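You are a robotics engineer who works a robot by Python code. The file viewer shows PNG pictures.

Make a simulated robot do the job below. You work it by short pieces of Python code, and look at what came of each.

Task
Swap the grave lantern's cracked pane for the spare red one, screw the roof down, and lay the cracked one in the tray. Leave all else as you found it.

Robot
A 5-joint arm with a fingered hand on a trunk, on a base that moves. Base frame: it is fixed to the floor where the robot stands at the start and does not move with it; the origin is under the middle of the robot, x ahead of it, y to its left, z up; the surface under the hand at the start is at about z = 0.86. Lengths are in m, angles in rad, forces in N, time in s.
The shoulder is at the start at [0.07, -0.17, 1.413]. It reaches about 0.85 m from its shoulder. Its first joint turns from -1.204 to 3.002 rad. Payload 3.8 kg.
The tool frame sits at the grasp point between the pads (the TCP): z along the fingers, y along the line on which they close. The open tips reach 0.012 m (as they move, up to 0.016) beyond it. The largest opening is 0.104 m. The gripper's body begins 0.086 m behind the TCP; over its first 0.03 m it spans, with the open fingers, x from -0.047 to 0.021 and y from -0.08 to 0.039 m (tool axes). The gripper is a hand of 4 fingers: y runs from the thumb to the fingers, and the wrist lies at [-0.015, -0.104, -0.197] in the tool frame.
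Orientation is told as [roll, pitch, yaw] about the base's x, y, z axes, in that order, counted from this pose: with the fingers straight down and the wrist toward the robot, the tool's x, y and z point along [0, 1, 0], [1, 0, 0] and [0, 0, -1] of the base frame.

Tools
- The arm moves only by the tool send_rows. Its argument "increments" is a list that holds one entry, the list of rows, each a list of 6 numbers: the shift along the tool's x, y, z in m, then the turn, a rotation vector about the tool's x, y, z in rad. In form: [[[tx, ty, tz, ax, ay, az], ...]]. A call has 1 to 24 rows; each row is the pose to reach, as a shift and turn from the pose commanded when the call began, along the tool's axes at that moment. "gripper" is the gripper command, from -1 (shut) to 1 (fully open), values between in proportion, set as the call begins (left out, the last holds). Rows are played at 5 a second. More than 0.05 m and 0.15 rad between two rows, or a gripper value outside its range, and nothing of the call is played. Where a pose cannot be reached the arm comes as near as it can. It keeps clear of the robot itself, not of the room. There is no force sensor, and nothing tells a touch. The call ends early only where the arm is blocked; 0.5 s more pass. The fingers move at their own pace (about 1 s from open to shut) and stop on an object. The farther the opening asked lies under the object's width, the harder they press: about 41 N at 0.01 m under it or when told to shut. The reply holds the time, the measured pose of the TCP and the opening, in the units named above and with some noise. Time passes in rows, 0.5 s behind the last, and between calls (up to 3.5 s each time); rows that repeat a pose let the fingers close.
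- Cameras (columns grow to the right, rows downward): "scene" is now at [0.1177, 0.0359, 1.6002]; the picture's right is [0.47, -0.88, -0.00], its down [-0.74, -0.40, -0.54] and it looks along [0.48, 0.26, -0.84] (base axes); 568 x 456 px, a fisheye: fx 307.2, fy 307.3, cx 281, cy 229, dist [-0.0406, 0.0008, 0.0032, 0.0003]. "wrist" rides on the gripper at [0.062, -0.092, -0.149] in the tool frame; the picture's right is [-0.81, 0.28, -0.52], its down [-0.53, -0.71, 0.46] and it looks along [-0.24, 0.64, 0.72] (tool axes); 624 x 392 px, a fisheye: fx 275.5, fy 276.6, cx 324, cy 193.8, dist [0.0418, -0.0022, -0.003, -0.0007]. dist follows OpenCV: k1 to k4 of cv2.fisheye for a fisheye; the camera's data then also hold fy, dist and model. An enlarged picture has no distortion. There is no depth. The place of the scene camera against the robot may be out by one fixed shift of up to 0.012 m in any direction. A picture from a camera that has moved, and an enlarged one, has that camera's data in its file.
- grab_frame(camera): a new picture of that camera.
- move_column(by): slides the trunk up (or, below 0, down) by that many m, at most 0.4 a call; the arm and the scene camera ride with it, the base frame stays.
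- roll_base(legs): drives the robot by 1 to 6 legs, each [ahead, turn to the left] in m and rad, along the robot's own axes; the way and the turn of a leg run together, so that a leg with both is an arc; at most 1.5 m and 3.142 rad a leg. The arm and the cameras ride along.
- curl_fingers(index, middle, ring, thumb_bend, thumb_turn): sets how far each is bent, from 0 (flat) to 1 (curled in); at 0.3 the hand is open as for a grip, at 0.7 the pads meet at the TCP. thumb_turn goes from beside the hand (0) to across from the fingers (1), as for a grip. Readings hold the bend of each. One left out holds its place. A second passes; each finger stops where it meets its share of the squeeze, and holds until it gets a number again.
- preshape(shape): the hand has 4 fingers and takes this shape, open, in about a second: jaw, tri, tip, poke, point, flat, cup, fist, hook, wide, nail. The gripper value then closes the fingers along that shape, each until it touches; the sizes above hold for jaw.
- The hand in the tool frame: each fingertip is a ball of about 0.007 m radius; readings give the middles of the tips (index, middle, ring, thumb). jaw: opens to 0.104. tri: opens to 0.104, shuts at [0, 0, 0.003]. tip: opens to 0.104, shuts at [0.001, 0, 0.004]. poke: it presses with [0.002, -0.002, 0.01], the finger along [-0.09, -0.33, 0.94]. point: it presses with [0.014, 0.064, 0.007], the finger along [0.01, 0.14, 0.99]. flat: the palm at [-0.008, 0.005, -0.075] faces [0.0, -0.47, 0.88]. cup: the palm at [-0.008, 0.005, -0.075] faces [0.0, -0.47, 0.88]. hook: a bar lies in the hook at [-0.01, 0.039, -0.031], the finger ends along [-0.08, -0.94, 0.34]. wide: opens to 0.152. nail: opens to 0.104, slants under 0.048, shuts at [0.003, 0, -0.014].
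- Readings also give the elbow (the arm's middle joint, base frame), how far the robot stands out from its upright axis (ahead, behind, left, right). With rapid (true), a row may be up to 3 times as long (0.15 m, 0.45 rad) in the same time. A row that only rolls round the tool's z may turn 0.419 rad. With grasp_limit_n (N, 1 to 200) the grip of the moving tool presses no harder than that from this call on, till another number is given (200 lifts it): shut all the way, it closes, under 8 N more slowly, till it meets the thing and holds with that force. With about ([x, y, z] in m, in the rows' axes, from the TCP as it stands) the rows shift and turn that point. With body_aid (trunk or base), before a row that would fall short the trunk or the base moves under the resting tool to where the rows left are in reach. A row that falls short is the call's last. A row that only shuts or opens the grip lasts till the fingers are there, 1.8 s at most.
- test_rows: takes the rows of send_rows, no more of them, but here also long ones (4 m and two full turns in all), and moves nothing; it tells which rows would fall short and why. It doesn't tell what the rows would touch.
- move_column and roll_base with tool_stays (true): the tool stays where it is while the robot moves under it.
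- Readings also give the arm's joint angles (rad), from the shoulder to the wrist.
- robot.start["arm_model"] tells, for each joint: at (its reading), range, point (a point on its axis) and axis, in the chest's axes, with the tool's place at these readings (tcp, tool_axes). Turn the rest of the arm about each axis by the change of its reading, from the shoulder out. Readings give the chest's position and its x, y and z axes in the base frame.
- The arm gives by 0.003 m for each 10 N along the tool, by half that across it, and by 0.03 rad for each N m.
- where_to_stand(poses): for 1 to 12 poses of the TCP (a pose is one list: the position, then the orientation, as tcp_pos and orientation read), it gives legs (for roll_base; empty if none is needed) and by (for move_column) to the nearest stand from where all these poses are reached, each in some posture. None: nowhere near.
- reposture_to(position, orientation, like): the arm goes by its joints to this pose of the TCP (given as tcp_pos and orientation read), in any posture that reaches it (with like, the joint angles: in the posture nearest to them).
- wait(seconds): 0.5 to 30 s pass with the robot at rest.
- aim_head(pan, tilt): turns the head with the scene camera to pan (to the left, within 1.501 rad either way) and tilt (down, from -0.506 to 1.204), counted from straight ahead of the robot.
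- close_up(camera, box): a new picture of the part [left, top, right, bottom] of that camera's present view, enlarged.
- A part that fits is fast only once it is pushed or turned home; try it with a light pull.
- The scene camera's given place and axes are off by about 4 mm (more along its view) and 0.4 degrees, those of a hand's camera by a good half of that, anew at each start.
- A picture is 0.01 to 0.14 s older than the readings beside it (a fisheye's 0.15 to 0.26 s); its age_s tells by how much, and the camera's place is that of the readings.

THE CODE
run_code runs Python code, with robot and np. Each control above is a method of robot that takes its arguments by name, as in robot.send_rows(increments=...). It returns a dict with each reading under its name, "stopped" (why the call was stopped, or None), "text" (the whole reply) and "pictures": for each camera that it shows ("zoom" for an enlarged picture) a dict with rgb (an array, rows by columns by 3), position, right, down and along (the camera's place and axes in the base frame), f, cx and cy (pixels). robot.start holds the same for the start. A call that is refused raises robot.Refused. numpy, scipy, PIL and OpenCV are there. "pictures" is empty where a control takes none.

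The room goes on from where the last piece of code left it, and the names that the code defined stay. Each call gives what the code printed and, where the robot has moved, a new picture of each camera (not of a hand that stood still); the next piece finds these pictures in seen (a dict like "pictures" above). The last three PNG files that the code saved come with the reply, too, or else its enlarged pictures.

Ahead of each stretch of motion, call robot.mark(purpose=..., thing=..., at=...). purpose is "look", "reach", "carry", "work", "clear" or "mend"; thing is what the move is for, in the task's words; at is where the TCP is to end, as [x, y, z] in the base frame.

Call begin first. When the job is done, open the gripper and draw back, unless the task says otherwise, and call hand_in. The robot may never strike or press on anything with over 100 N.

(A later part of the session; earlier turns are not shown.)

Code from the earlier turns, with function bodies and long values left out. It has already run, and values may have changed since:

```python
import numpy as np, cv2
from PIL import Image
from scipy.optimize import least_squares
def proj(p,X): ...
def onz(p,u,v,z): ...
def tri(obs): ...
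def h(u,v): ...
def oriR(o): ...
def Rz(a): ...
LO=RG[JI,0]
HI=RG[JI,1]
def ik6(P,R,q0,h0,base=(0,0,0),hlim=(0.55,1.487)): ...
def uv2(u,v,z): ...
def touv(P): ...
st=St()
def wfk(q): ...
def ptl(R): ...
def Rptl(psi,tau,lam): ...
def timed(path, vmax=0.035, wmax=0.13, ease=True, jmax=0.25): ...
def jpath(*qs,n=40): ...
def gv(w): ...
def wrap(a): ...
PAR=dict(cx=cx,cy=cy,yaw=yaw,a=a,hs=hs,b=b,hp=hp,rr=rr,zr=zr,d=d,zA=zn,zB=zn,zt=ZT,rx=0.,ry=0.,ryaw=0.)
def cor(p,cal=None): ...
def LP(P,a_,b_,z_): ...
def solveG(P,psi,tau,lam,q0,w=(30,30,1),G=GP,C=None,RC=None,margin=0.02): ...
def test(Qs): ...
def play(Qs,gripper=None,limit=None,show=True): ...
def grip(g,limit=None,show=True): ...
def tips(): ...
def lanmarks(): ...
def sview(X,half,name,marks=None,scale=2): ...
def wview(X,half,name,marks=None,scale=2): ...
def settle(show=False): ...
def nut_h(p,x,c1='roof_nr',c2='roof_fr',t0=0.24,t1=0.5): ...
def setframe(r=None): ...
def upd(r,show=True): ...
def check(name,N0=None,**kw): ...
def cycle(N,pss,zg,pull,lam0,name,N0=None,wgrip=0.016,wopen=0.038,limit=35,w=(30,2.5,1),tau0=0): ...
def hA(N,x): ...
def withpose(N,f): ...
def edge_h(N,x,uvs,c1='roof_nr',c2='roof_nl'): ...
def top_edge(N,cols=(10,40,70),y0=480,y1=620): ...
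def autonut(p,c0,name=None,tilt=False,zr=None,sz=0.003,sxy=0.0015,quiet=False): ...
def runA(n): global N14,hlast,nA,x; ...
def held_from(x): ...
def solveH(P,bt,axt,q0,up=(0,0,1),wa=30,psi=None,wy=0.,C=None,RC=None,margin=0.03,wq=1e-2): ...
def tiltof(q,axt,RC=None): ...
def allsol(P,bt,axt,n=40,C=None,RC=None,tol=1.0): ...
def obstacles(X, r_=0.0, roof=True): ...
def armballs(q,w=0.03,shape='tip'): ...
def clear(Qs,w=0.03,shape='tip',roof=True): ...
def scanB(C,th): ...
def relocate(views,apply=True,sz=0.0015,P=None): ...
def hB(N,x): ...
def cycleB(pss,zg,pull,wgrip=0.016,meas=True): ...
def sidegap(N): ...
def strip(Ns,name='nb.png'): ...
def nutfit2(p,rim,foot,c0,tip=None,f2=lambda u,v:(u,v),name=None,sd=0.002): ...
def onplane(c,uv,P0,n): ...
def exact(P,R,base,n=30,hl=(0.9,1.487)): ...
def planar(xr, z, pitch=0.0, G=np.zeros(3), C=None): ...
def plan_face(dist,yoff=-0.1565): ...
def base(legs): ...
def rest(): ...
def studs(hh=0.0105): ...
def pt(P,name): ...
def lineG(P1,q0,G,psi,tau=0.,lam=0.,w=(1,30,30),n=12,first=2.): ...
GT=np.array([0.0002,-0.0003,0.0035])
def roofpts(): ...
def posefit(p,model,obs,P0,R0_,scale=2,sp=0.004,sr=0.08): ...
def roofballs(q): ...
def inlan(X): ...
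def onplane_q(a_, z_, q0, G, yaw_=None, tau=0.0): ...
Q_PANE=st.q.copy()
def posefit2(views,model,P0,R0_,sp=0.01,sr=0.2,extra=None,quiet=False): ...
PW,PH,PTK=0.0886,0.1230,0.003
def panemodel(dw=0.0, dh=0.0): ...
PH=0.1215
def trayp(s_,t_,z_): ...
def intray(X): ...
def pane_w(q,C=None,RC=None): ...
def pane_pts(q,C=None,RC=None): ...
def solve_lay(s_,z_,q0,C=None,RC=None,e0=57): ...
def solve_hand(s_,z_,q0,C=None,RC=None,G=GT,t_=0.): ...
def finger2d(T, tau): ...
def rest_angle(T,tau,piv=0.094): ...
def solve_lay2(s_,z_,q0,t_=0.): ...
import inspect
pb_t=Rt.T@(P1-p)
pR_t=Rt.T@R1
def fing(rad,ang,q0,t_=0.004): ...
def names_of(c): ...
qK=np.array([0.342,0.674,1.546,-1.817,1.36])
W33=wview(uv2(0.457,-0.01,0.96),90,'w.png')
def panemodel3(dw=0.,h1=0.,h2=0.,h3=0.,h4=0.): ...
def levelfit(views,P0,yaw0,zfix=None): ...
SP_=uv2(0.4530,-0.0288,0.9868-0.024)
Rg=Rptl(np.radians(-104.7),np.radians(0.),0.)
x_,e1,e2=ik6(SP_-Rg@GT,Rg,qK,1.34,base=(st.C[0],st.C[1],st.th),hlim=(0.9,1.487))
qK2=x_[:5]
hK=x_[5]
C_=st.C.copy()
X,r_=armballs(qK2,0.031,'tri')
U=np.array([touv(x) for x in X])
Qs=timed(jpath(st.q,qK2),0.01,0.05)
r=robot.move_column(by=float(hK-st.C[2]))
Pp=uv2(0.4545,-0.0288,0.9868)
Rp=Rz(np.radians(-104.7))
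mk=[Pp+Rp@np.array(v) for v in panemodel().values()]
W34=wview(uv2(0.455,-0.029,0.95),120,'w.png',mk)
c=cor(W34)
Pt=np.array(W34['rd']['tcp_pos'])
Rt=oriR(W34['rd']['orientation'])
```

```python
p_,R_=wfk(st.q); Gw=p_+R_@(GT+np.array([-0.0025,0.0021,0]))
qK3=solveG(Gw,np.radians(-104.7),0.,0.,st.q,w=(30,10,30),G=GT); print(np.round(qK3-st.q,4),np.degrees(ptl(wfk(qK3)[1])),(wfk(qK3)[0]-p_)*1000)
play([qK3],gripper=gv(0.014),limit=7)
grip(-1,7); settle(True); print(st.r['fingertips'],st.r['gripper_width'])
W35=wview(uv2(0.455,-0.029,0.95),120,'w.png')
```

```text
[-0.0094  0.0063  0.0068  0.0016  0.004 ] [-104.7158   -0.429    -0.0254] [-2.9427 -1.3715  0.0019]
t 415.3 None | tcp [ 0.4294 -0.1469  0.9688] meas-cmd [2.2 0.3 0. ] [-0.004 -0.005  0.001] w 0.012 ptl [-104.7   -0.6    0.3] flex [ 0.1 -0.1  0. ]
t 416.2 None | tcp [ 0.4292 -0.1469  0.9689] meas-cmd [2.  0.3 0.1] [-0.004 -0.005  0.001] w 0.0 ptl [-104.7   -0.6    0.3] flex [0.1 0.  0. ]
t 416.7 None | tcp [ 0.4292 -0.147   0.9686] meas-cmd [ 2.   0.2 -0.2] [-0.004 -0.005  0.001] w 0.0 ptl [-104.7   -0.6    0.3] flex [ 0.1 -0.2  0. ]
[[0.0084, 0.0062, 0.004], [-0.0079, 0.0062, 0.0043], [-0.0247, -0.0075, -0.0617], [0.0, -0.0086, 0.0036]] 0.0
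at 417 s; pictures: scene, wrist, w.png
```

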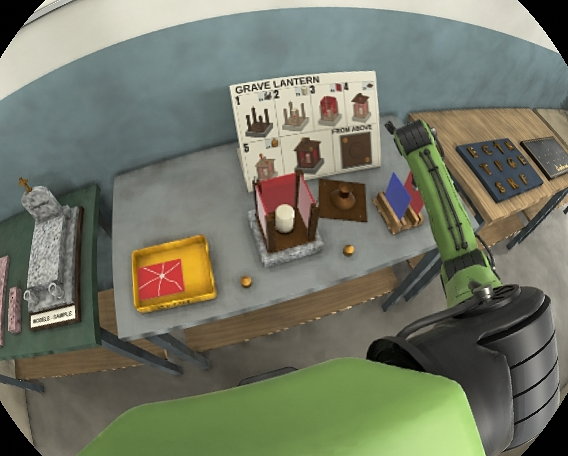

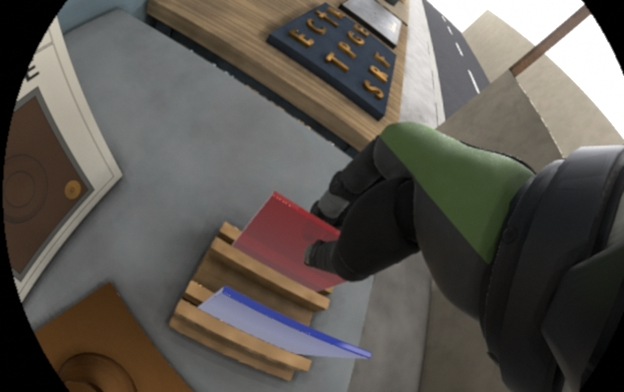

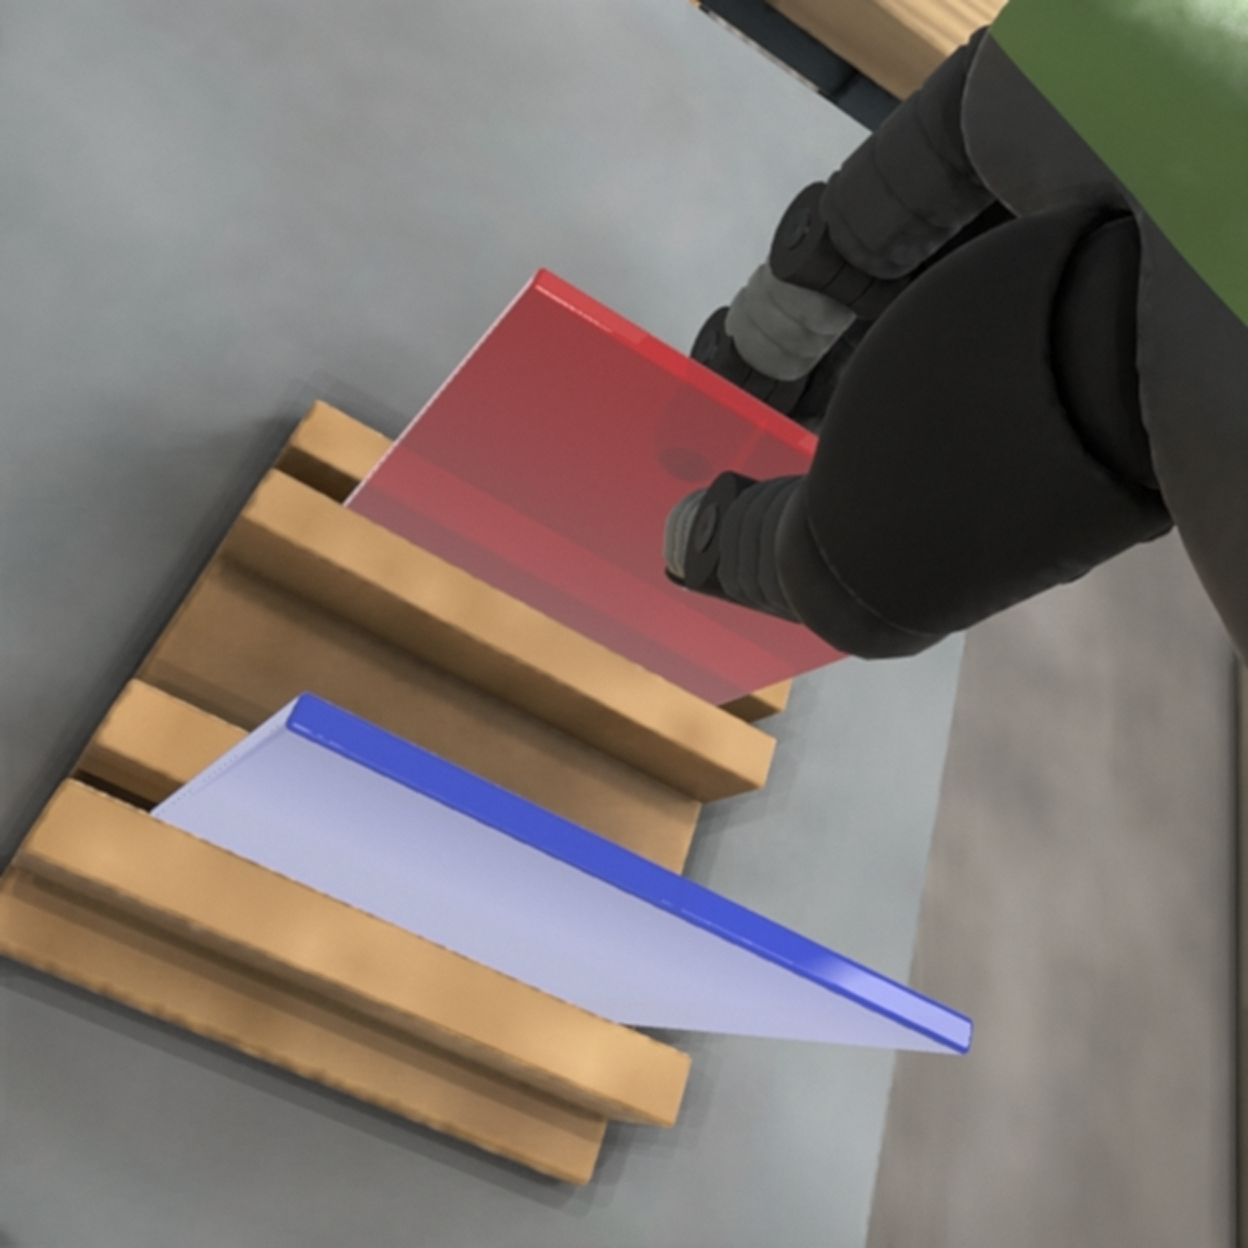

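```python
robot.mark(purpose='carry',thing='spare red pane',at=[float(v) for v in LP(PAR,-0.0511,0,1.003)])
r=robot.move_column(by=float(1.475-st.C[2])); upd(r,False); rest(); print(st.r['fingertips'])
p_,R_=wfk(st.q); Pp=p_+R_@np.array([0.0005,-0.001,-0.0185]); Rp=R_@np.array([[0,1.,0],[1,0,0],[0,0,-1]]); mk=[Pp+Rp@np.array(v) for v in panemodel().values()]
V36=sview(Pp-[0,0,0.08],45,'s.png',mk); W36=wview(Pp-[0,0,0.05],110,'w.png',mk)
```

```text
t 419.4 None | tcp [ 0.4278 -0.1481  1.1068] meas-cmd [ 0.7 -0.6 -0.2] [-0.002 -0.002  0.   ] w 0.0 ptl [-104.7   -0.6    0.1] flex [0. 0. 0.]
base uv [-0.0198  0.4792  1.4713] heading -15.449586226812935
[[0.0084, 0.0062, 0.004], [-0.0071, 0.0068, 0.0043], [-0.025, -0.0052, -0.0659], [0.0, -0.0086, 0.0036]]
at 419 s; pictures: scene, wrist, s.png, w.png
```

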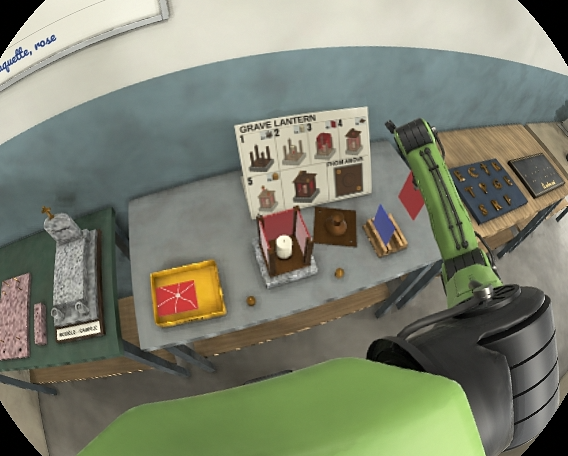

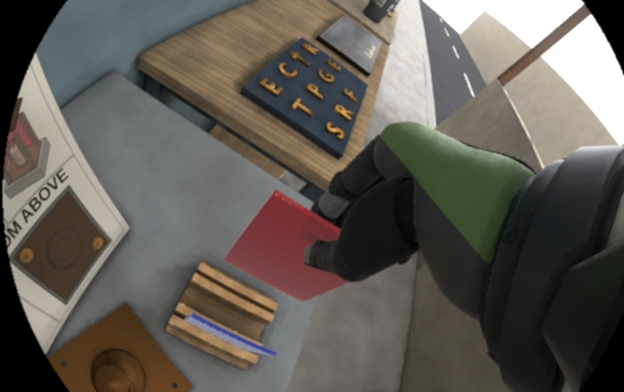

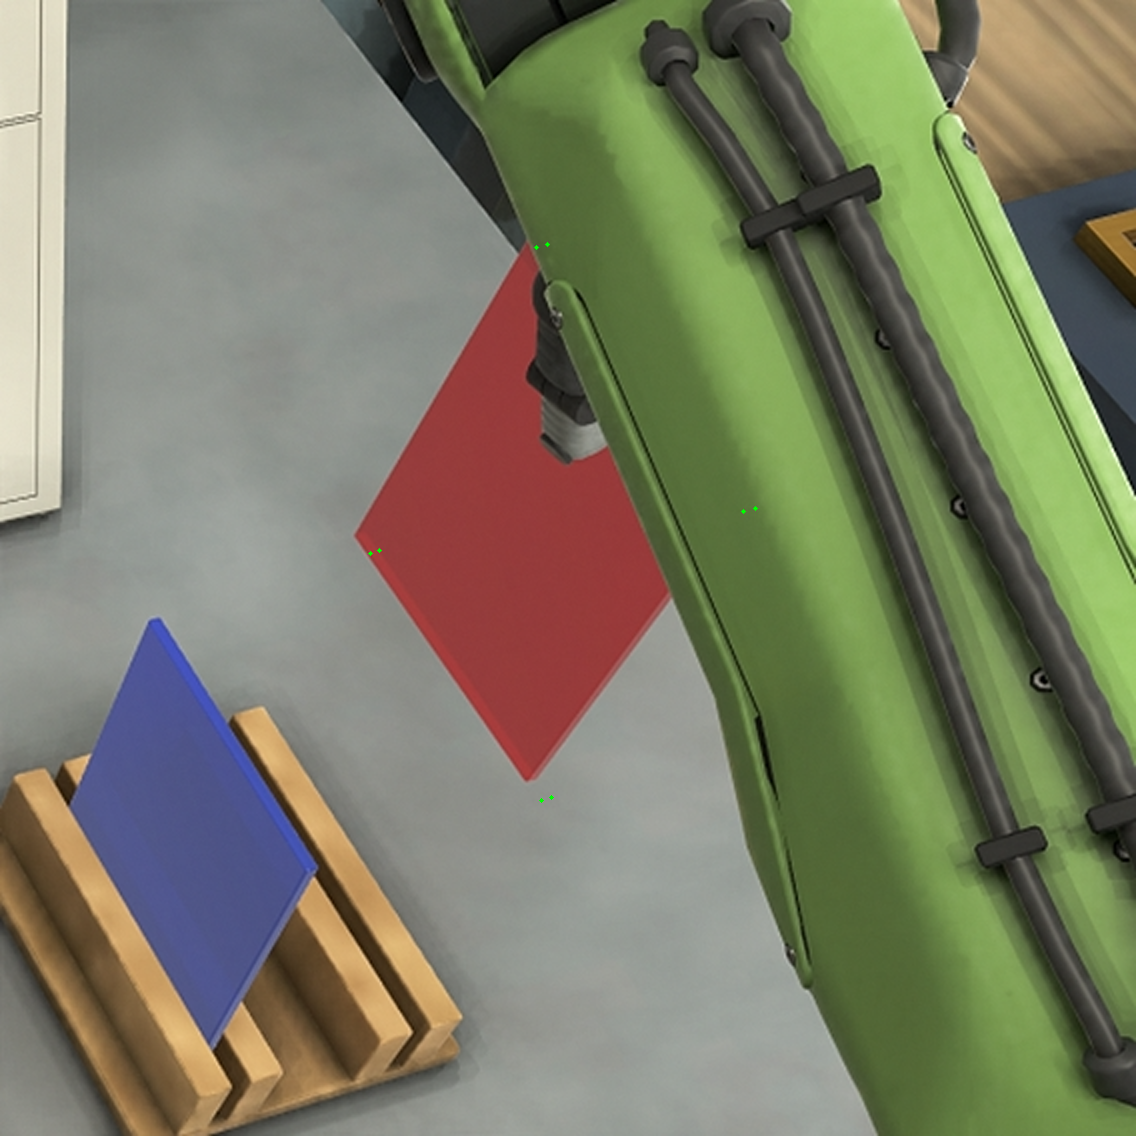

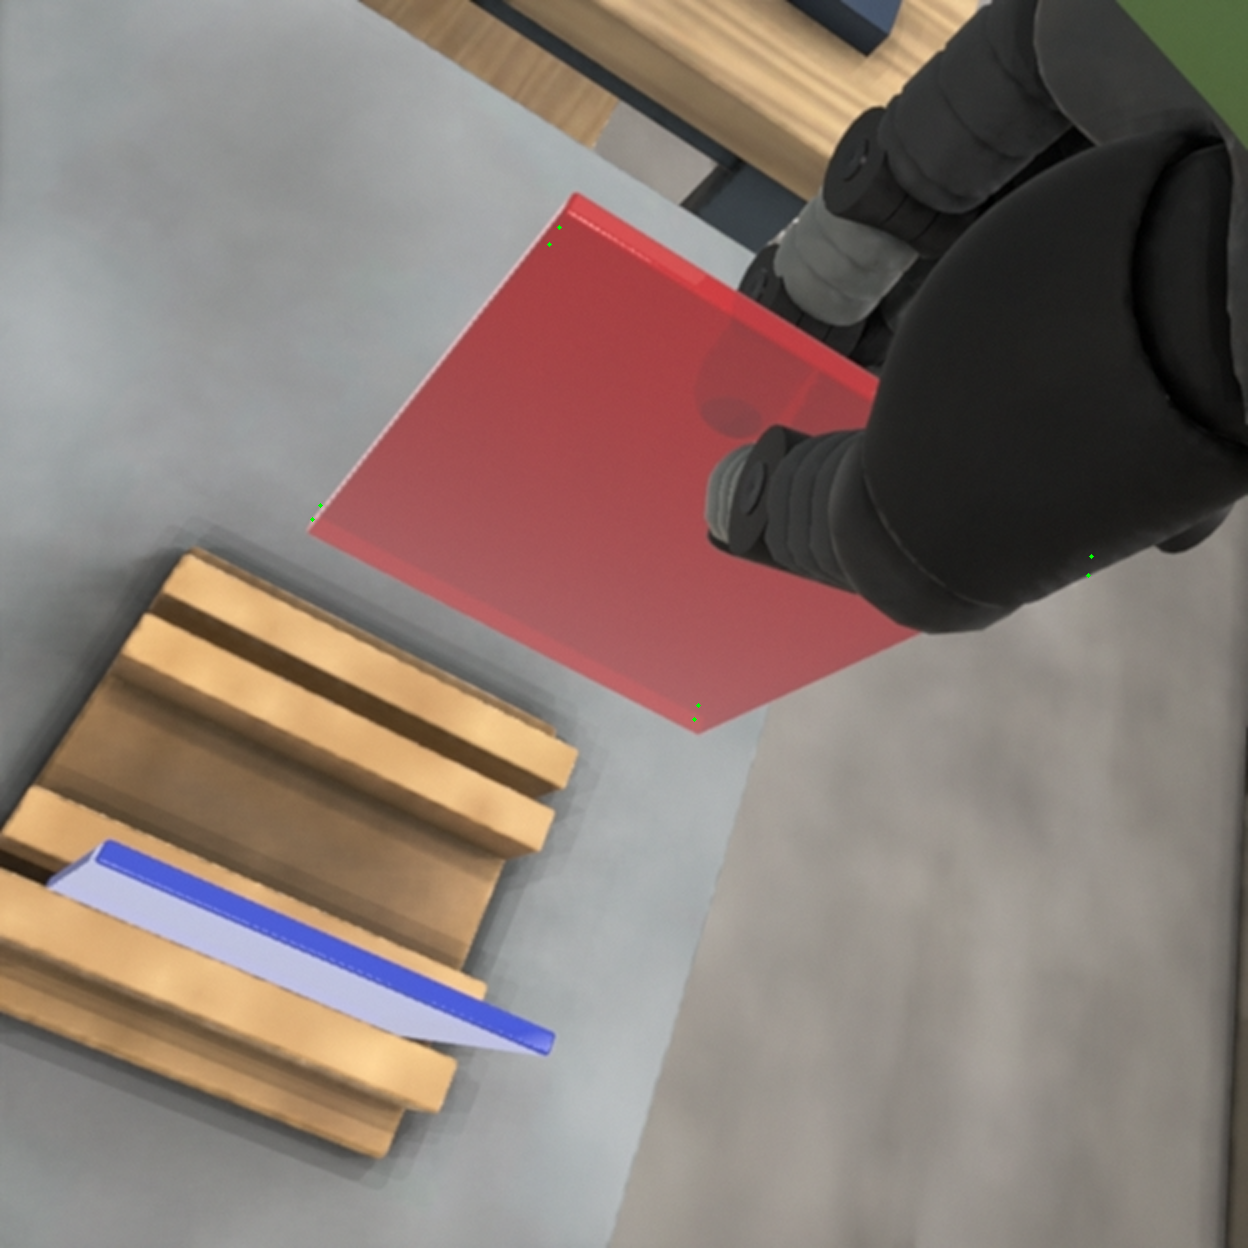

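```python
P1,R1,ex=posefit2([(V36,2,dict(bl=(355,536,1.5),br=(527,782,1.5),brb=(536,779,1.5))),(W36,2,dict(tl=(566,209),tlb=(576,191),bl=(307,530),br=(698,735)))],panemodel,Pp,Rp,extra=[0.0002,0.0005])
def sethold(P1,R1,W):
    global pb_t,pR_t
    Pt=np.array(W['rd']['tcp_pos']); Rt=oriR(W['rd']['orientation']); pb_t=Rt.T@(P1-Pt); pR_t=Rt.T@R1
    print('in tool: top',np.round(pb_t*1000,1),'bottom',np.round((pb_t-pR_t[:,2]*PH)*1000,1),'yaw,pitch,roll deg',np.round(np.degrees([pR_t[0,0],pR_t[1,2],pR_t[0,2]]),2))
sethold(P1,R1,W36)
def solve_ins(z_,q0,a_=-0.0511,b_=0.,w=(100,100,40),dy=0.,dp=0.,dr=0.):
    # bottom edge's middle at (a_,b_,z_) in the lantern; yaw, pitch, roll of the pane as near to square as five joints allow
    def f(q):
        P,R=pane_w(q); L=inlan(P-R[:,2]*PH); Rl=Rz(PAR['yaw']).T@R
        return [(L[0]-a_)*5000,(L[1]-b_)*5000,(L[2]-z_)*5000,(Rl[1,0]-dy)*w[0],(Rl[0,2]-dp)*w[1],(Rl[1,2]-dr)*w[2]]
    return least_squares(f,q0,bounds=(LO+.03,HI-.03)).x
def show_ins(q):
    P,R=pane_w(q); Rl=Rz(PAR['yaw']).T@R; B=P-R[:,2]*PH
    return 'q %s L %s R %s ypr %s'%(np.round(q,3),np.round(inlan(B+R[:,1]*PW/2)*1000,1),np.round(inlan(B-R[:,1]*PW/2)*1000,1),np.round(np.degrees([Rl[1,0],Rl[0,2],Rl[1,2]]),2))
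for z_ in (1.07,1.045,1.03,1.0,0.95,0.9025): print(show_ins(solve_ins(z_,Q_PANE)))
```

```text
shift mm [0.3 1.3 7.7] turn deg [-0.21  2.61 -0.22] extra [-0.4 -0. ] res [ 2.3  0.6  1.8  1.1  2.1  1.2  0.4 -0.5 -0.3  0.5 -2.1 -0.8  0.7  0.9] sd [0.3 0.5 0.8] [0.23 0.11 0.17]
in tool: top [  1.8  -2.  -23. ] bottom [ 1.2 -8.  98.4] yaw,pitch,roll deg [-0.21  2.82  0.3 ]
q [ 0.176 -0.015  2.371 -1.852 -0.023] L [ -51.1   44.3 1069.8] R [ -51.1  -44.3 1070.2] ypr [-0.02  0.    0.26]
q [ 0.111 -0.016  2.333 -1.749 -0.024] L [ -51.1   44.3 1044.8] R [ -51.1  -44.3 1045.2] ypr [-0.02  0.    0.29]
q [ 0.076 -0.016  2.307 -1.688 -0.025] L [ -51.1   44.3 1029.8] R [ -51.1  -44.3 1030.2] ypr [-0.03  0.    0.31]
q [ 0.015 -0.016  2.248 -1.568 -0.026] L [-51.1  44.3 999.7] R [ -51.1  -44.3 1000.3] ypr [-0.03  0.    0.35]
q [-0.061 -0.015  2.132 -1.376 -0.027] L [-51.1  44.3 949.7] R [-51.1 -44.3 950.3] ypr [-0.04  0.    0.42]
q [-0.105 -0.014  2.001 -1.201 -0.028] L [-51.1  44.3 902.1] R [-51.1 -44.3 902.9] ypr [-0.05  0.    0.49]
at 419 s; pictures: none, as the robot has not moved
```

```python
qA=solve_ins(1.046,Q_PANE); qB=solve_ins(1.062,qA)
def upright_at(B,yaw_,q0):
    def f(q):
        P,R=pane_w(q); return np.r_[(P-R[:,2]*PH-B)*5000,R[:2,2]*100,wrap(np.arctan2(R[1,0],R[0,0])-yaw_)*3]
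    return least_squares(f,q0,bounds=(LO+.03,HI-.03)).x
qm1=upright_at(uv2(0.445,0.10,1.055),np.radians(-75),0.6*st.q+0.4*qB); qm2=upright_at(uv2(0.43,0.27,1.075),np.radians(-28),0.15*st.q+0.85*qB)
for q in (qm1,qm2): print(show_ins(q))
path=jpath(st.q,qm1,qm2,qB,qA); Qs=timed(path,0.03,0.11); print(len(Qs),test(Qs[:24]))
for q in Qs:
    X=pane_pts(q); P,R=pane_w(q); Xd=np.array([P+R@[0,b_*PW/2,-PH] for b_ in np.linspace(-1,1,9)])
    print(np.round(q,2),np.round(touv(X[5]),3),'tilt %.1f'%np.degrees(np.arccos(R[2,2])),obstacles(Xd,0.,False))
```

```text
q [ 0.204  0.578  2.088 -1.899  0.996] L [  -1.8 -204.6 1055. ] R [ -77.3 -251.  1055. ] ypr [-48.8  -0.   -0. ]
q [ 0.179  0.174  2.381 -1.886  0.277] L [ -41.2  -15.  1075. ] R [ -64.6 -100.4 1075. ] ypr [-15.12   0.     0.  ]
16 every row is in reach
[ 0.31  0.68  1.63 -1.83  1.33] [ 0.454 -0.013  1.013] tilt 1.9 {'lantern': 0.28, 'rack': 0.021, 'card': 0.191, 'table': 0.153}
[ 0.28  0.67  1.75 -1.85  1.27] [0.455 0.01  1.025] tilt 1.2 {'lantern': 0.251, 'rack': 0.033, 'card': 0.201, 'table': 0.165}
[ 0.25  0.65  1.86 -1.87  1.2 ] [0.453 0.036 1.035] tilt 0.8 {'lantern': 0.221, 'rack': 0.043, 'card': 0.212, 'table': 0.175}
[ 0.23  0.62  1.96 -1.89  1.13] [0.449 0.062 1.043] tilt 0.5 {'lantern': 0.191, 'rack': 0.052, 'card': 0.224, 'table': 0.183}
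[ 0.21  0.6   2.04 -1.9   1.05] [0.446 0.086 1.05 ] tilt 0.3 {'lantern': 0.163, 'rack': 0.066, 'card': 0.236, 'table': 0.19}
[ 0.2   0.56  2.11 -1.9   0.96] [0.445 0.108 1.058] tilt 0.1 {'lantern': 0.138, 'rack': 0.081, 'card': 0.246, 'table': 0.198}
[ 0.2   0.52  2.17 -1.9   0.87] [0.444 0.132 1.064] tilt 0.4 {'lantern': 0.112, 'rack': 0.099, 'card': 0.256, 'table': 0.204}
[ 0.19  0.47  2.23 -1.9   0.78] [0.443 0.158 1.069] tilt 0.5 {'lantern': 0.086, 'rack': 0.118, 'card': 0.266, 'table': 0.209}
[ 0.19  0.42  2.28 -1.9   0.67] [0.441 0.184 1.074] tilt 0.7 {'lantern': 0.063, 'rack': 0.139, 'card': 0.276, 'table': 0.213}
[ 0.19  0.35  2.33 -1.89  0.57] [0.439 0.21  1.077] tilt 0.9 {'lantern': 0.047, 'rack': 0.16, 'card': 0.287, 'table': 0.217}
[ 0.19  0.28  2.36 -1.89  0.46] [0.436 0.235 1.079] tilt 0.9 {'lantern': 0.044, 'rack': 0.181, 'card': 0.298, 'table': 0.218}
[ 0.18  0.21  2.38 -1.89  0.34] [0.432 0.259 1.077] tilt 0.5 {'lantern': 0.042, 'rack': 0.201, 'card': 0.307, 'table': 0.217}
[ 0.18  0.14  2.38 -1.88  0.21] [0.428 0.282 1.072] tilt 0.5 {'lantern': 0.037, 'rack': 0.219, 'card': 0.315, 'table': 0.212}
[ 0.17  0.06  2.38 -1.87  0.09] [0.427 0.305 1.069] tilt 0.8 {'lantern': 0.033, 'rack': 0.239, 'card': 0.318, 'table': 0.208}
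[ 0.15 -0.02  2.36 -1.81 -0.02] [0.431 0.328 1.061] tilt 0.3 {'lantern': 0.026, 'rack': 0.258, 'card': 0.309, 'table': 0.201}
[ 0.11 -0.02  2.33 -1.75 -0.02] [0.431 0.328 1.046] tilt 0.3 {'lantern': 0.011, 'rack': 0.254, 'card': 0.302, 'table': 0.186}
at 419 s; pictures: scene, wrist
```

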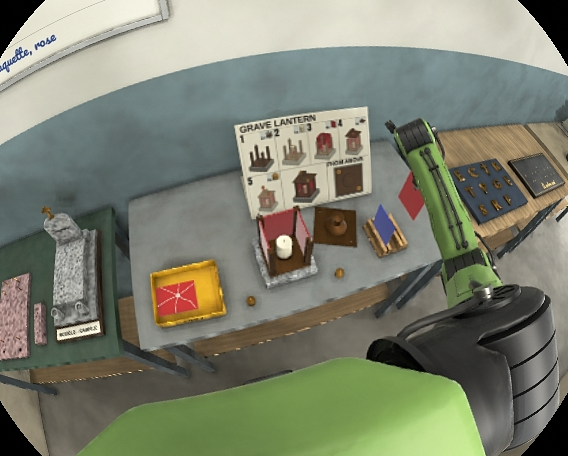

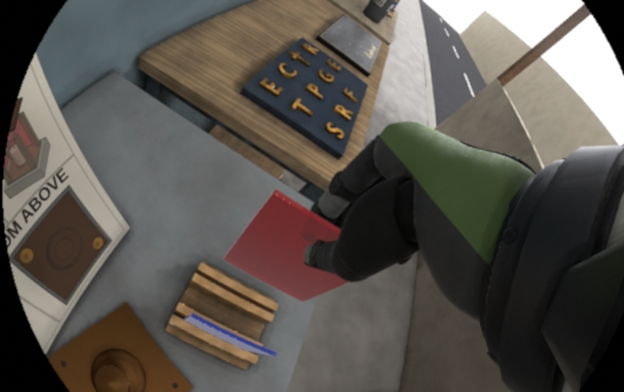

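```python
play(Qs); settle(True); print(st.r['fingertips'])
PO,GF,GN,GB,LI=0.0570,-0.0485,-0.0539,0.0452,0.0413
def postpts():
    zt_=PAR['zr']-0.003; o={}
    for s_,nm in ((1,'L'),(-1,'R')):
        o[nm+'out']=LP(PAR,-PO,s_*PO,zt_); o[nm+'lipo']=LP(PAR,-PO,s_*LI,zt_); o[nm+'lipi']=LP(PAR,GN,s_*LI,zt_); o[nm+'gn']=LP(PAR,GN,s_*GB,zt_); o[nm+'gf']=LP(PAR,GF,s_*GB,zt_); o[nm+'gfi']=LP(PAR,GF,s_*LI,zt_); o[nm+'in']=LP(PAR,-LI,s_*LI,zt_)
    return o
def insviews():
    P,R=pane_w(st.q); mk=[P+R@np.array(v) for v in panemodel().values()]+list(postpts().values())
    S_=sview(LP(PAR,-0.05,0,1.04),40,'s.png',mk); W_=wview(LP(PAR,-0.05,0.01,1.035),52,'w.png',mk); W2_=wview(P-R[:,2]*0.06,125,'w2.png',mk); return S_,W_,W2_
V37,W37,W37b=insviews()
```

```text
t 423.0 None | tcp [0.503  0.2017 1.1459] meas-cmd [-1.2 -1.2  1.3] [ 0.003  0.001 -0.002] w 0.0 ptl [-14.4  -2.7   0.2] flex [ 0.2 -0.8  1.3]
t 423.5 None | tcp [0.5046 0.2027 1.1442] meas-cmd [ 0.4 -0.2 -0.4] [ 0.003  0.001 -0.002] w 0.0 ptl [-14.4  -2.7   0.2] flex [ 0.4 -0.3  1.2]
[[0.0084, 0.0062, 0.004], [-0.0088, 0.0056, 0.0042], [-0.0251, -0.0038, -0.0653], [-0.0001, -0.0089, 0.0032]]
at 423 s; pictures: scene, wrist, s.png, w.png, w2.png
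```

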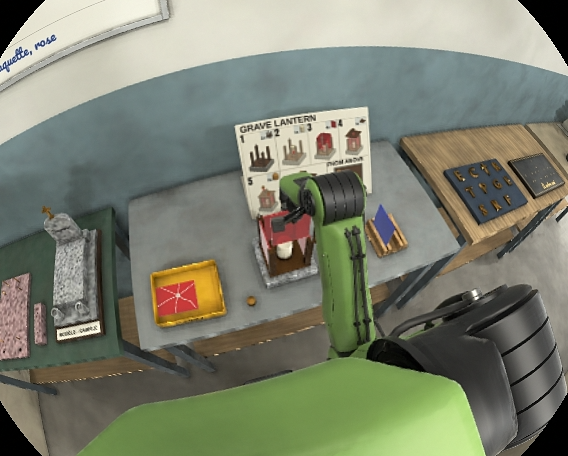

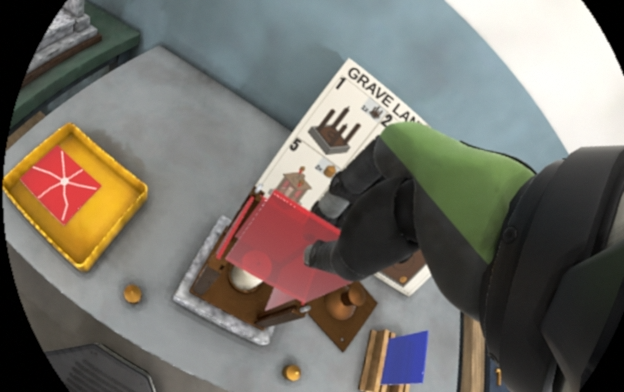

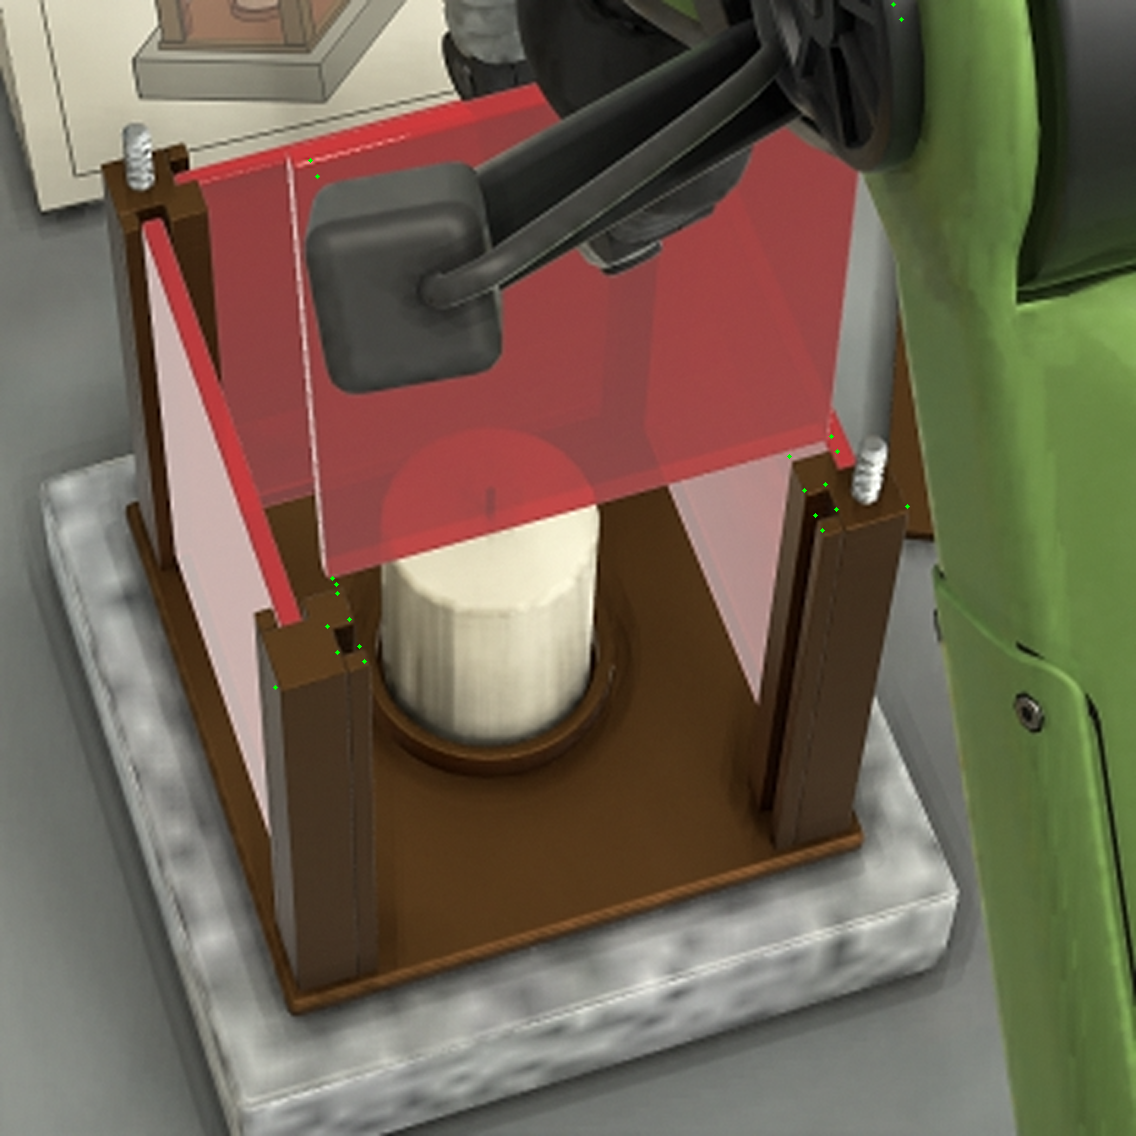

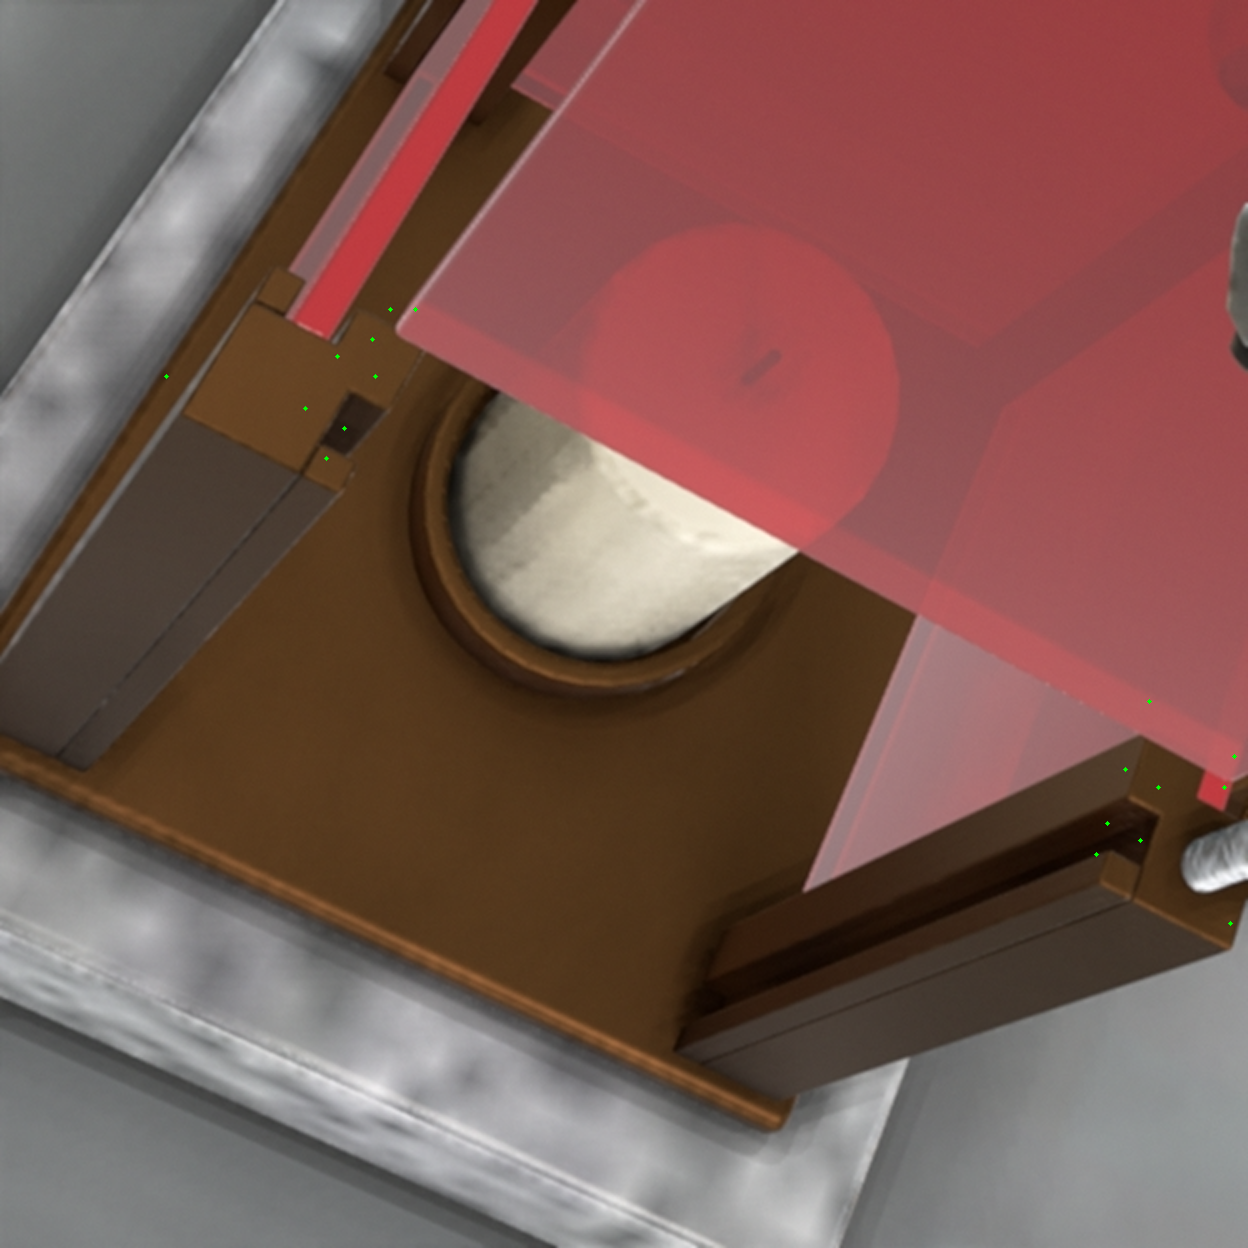

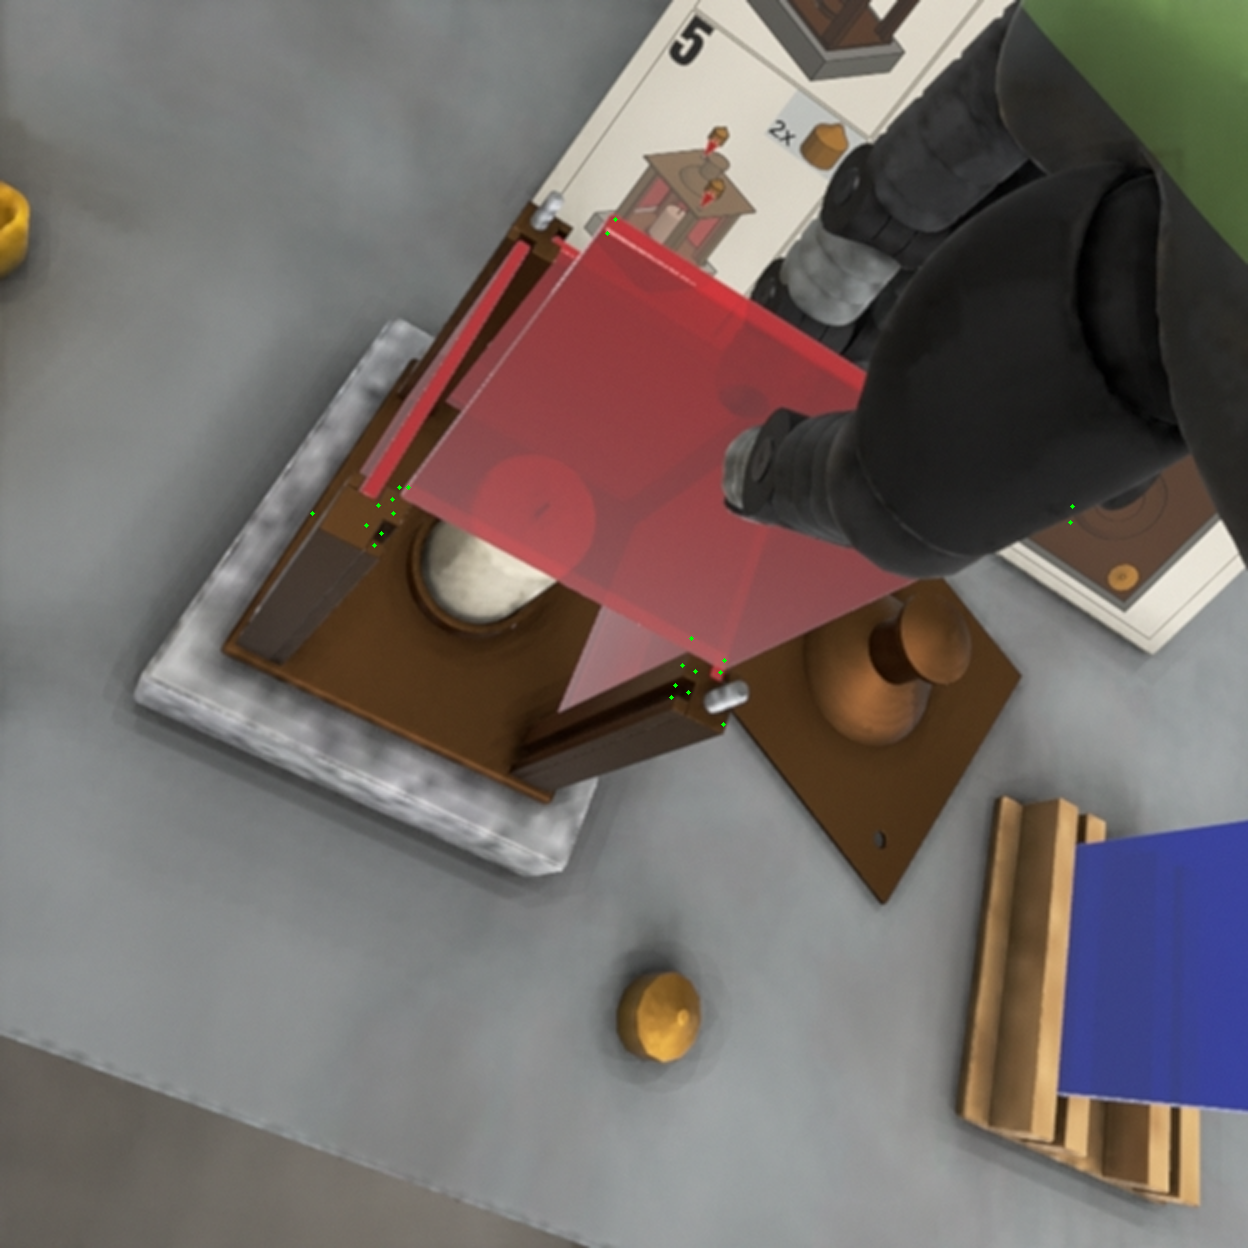

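```python
def tiles(items,name,half=45,k=6):
    # items: (picture, centre in the picture's own pixels); shows each k times enlarged; returns a function back to 2x pixels
    ims=[]; org=[]
    for p,(u,v) in items:
        im=np.asarray(p['rgb']).astype(np.uint8); H_,W_=im.shape[:2]; x0=int(np.clip(u-half,0,W_-2*half)); y0=int(np.clip(v-half,0,H_-2*half))
        t=cv2.resize(im[y0:y0+2*half,x0:x0+2*half],None,fx=k,fy=k,interpolation=cv2.INTER_CUBIC); t=(255*(t/255.)**0.65).astype(np.uint8); ims.append(t); org.append((x0,y0))
    while len(ims)%2: ims.append(np.zeros_like(ims[0]))
    Image.fromarray(np.vstack([np.hstack(ims[i:i+2]) for i in range(0,len(ims),2)])).save(name); n=2*half*k
    def back(X,Y,*rest):
        i=int(X//n)+2*int(Y//n); x0,y0=org[i]; return ((x0+((X%n)+.5)/k)*2-.5,(y0+((Y%n)+.5)/k)*2-.5)+tuple(rest)
    return back
def instiles(S_,W_,dz=0.0,half=50):
    it=[]
    for p in (W_,S_):
        for s_ in (1,-1): it.append((p,np.array(proj(cor(p),LP(PAR,-0.051,s_*0.046,PAR['zr']-0.003+dz)))+(np.array([4,8]) if p is W_ else 0)))
    return tiles(it,'t.png',half,6)
W37=wview(LP(PAR,-0.05,0.003,1.035),56,'w.png')
bk=instiles(V37,W37,0.004,55)
```

```text
at 423 s; pictures: w.png, t.png
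```

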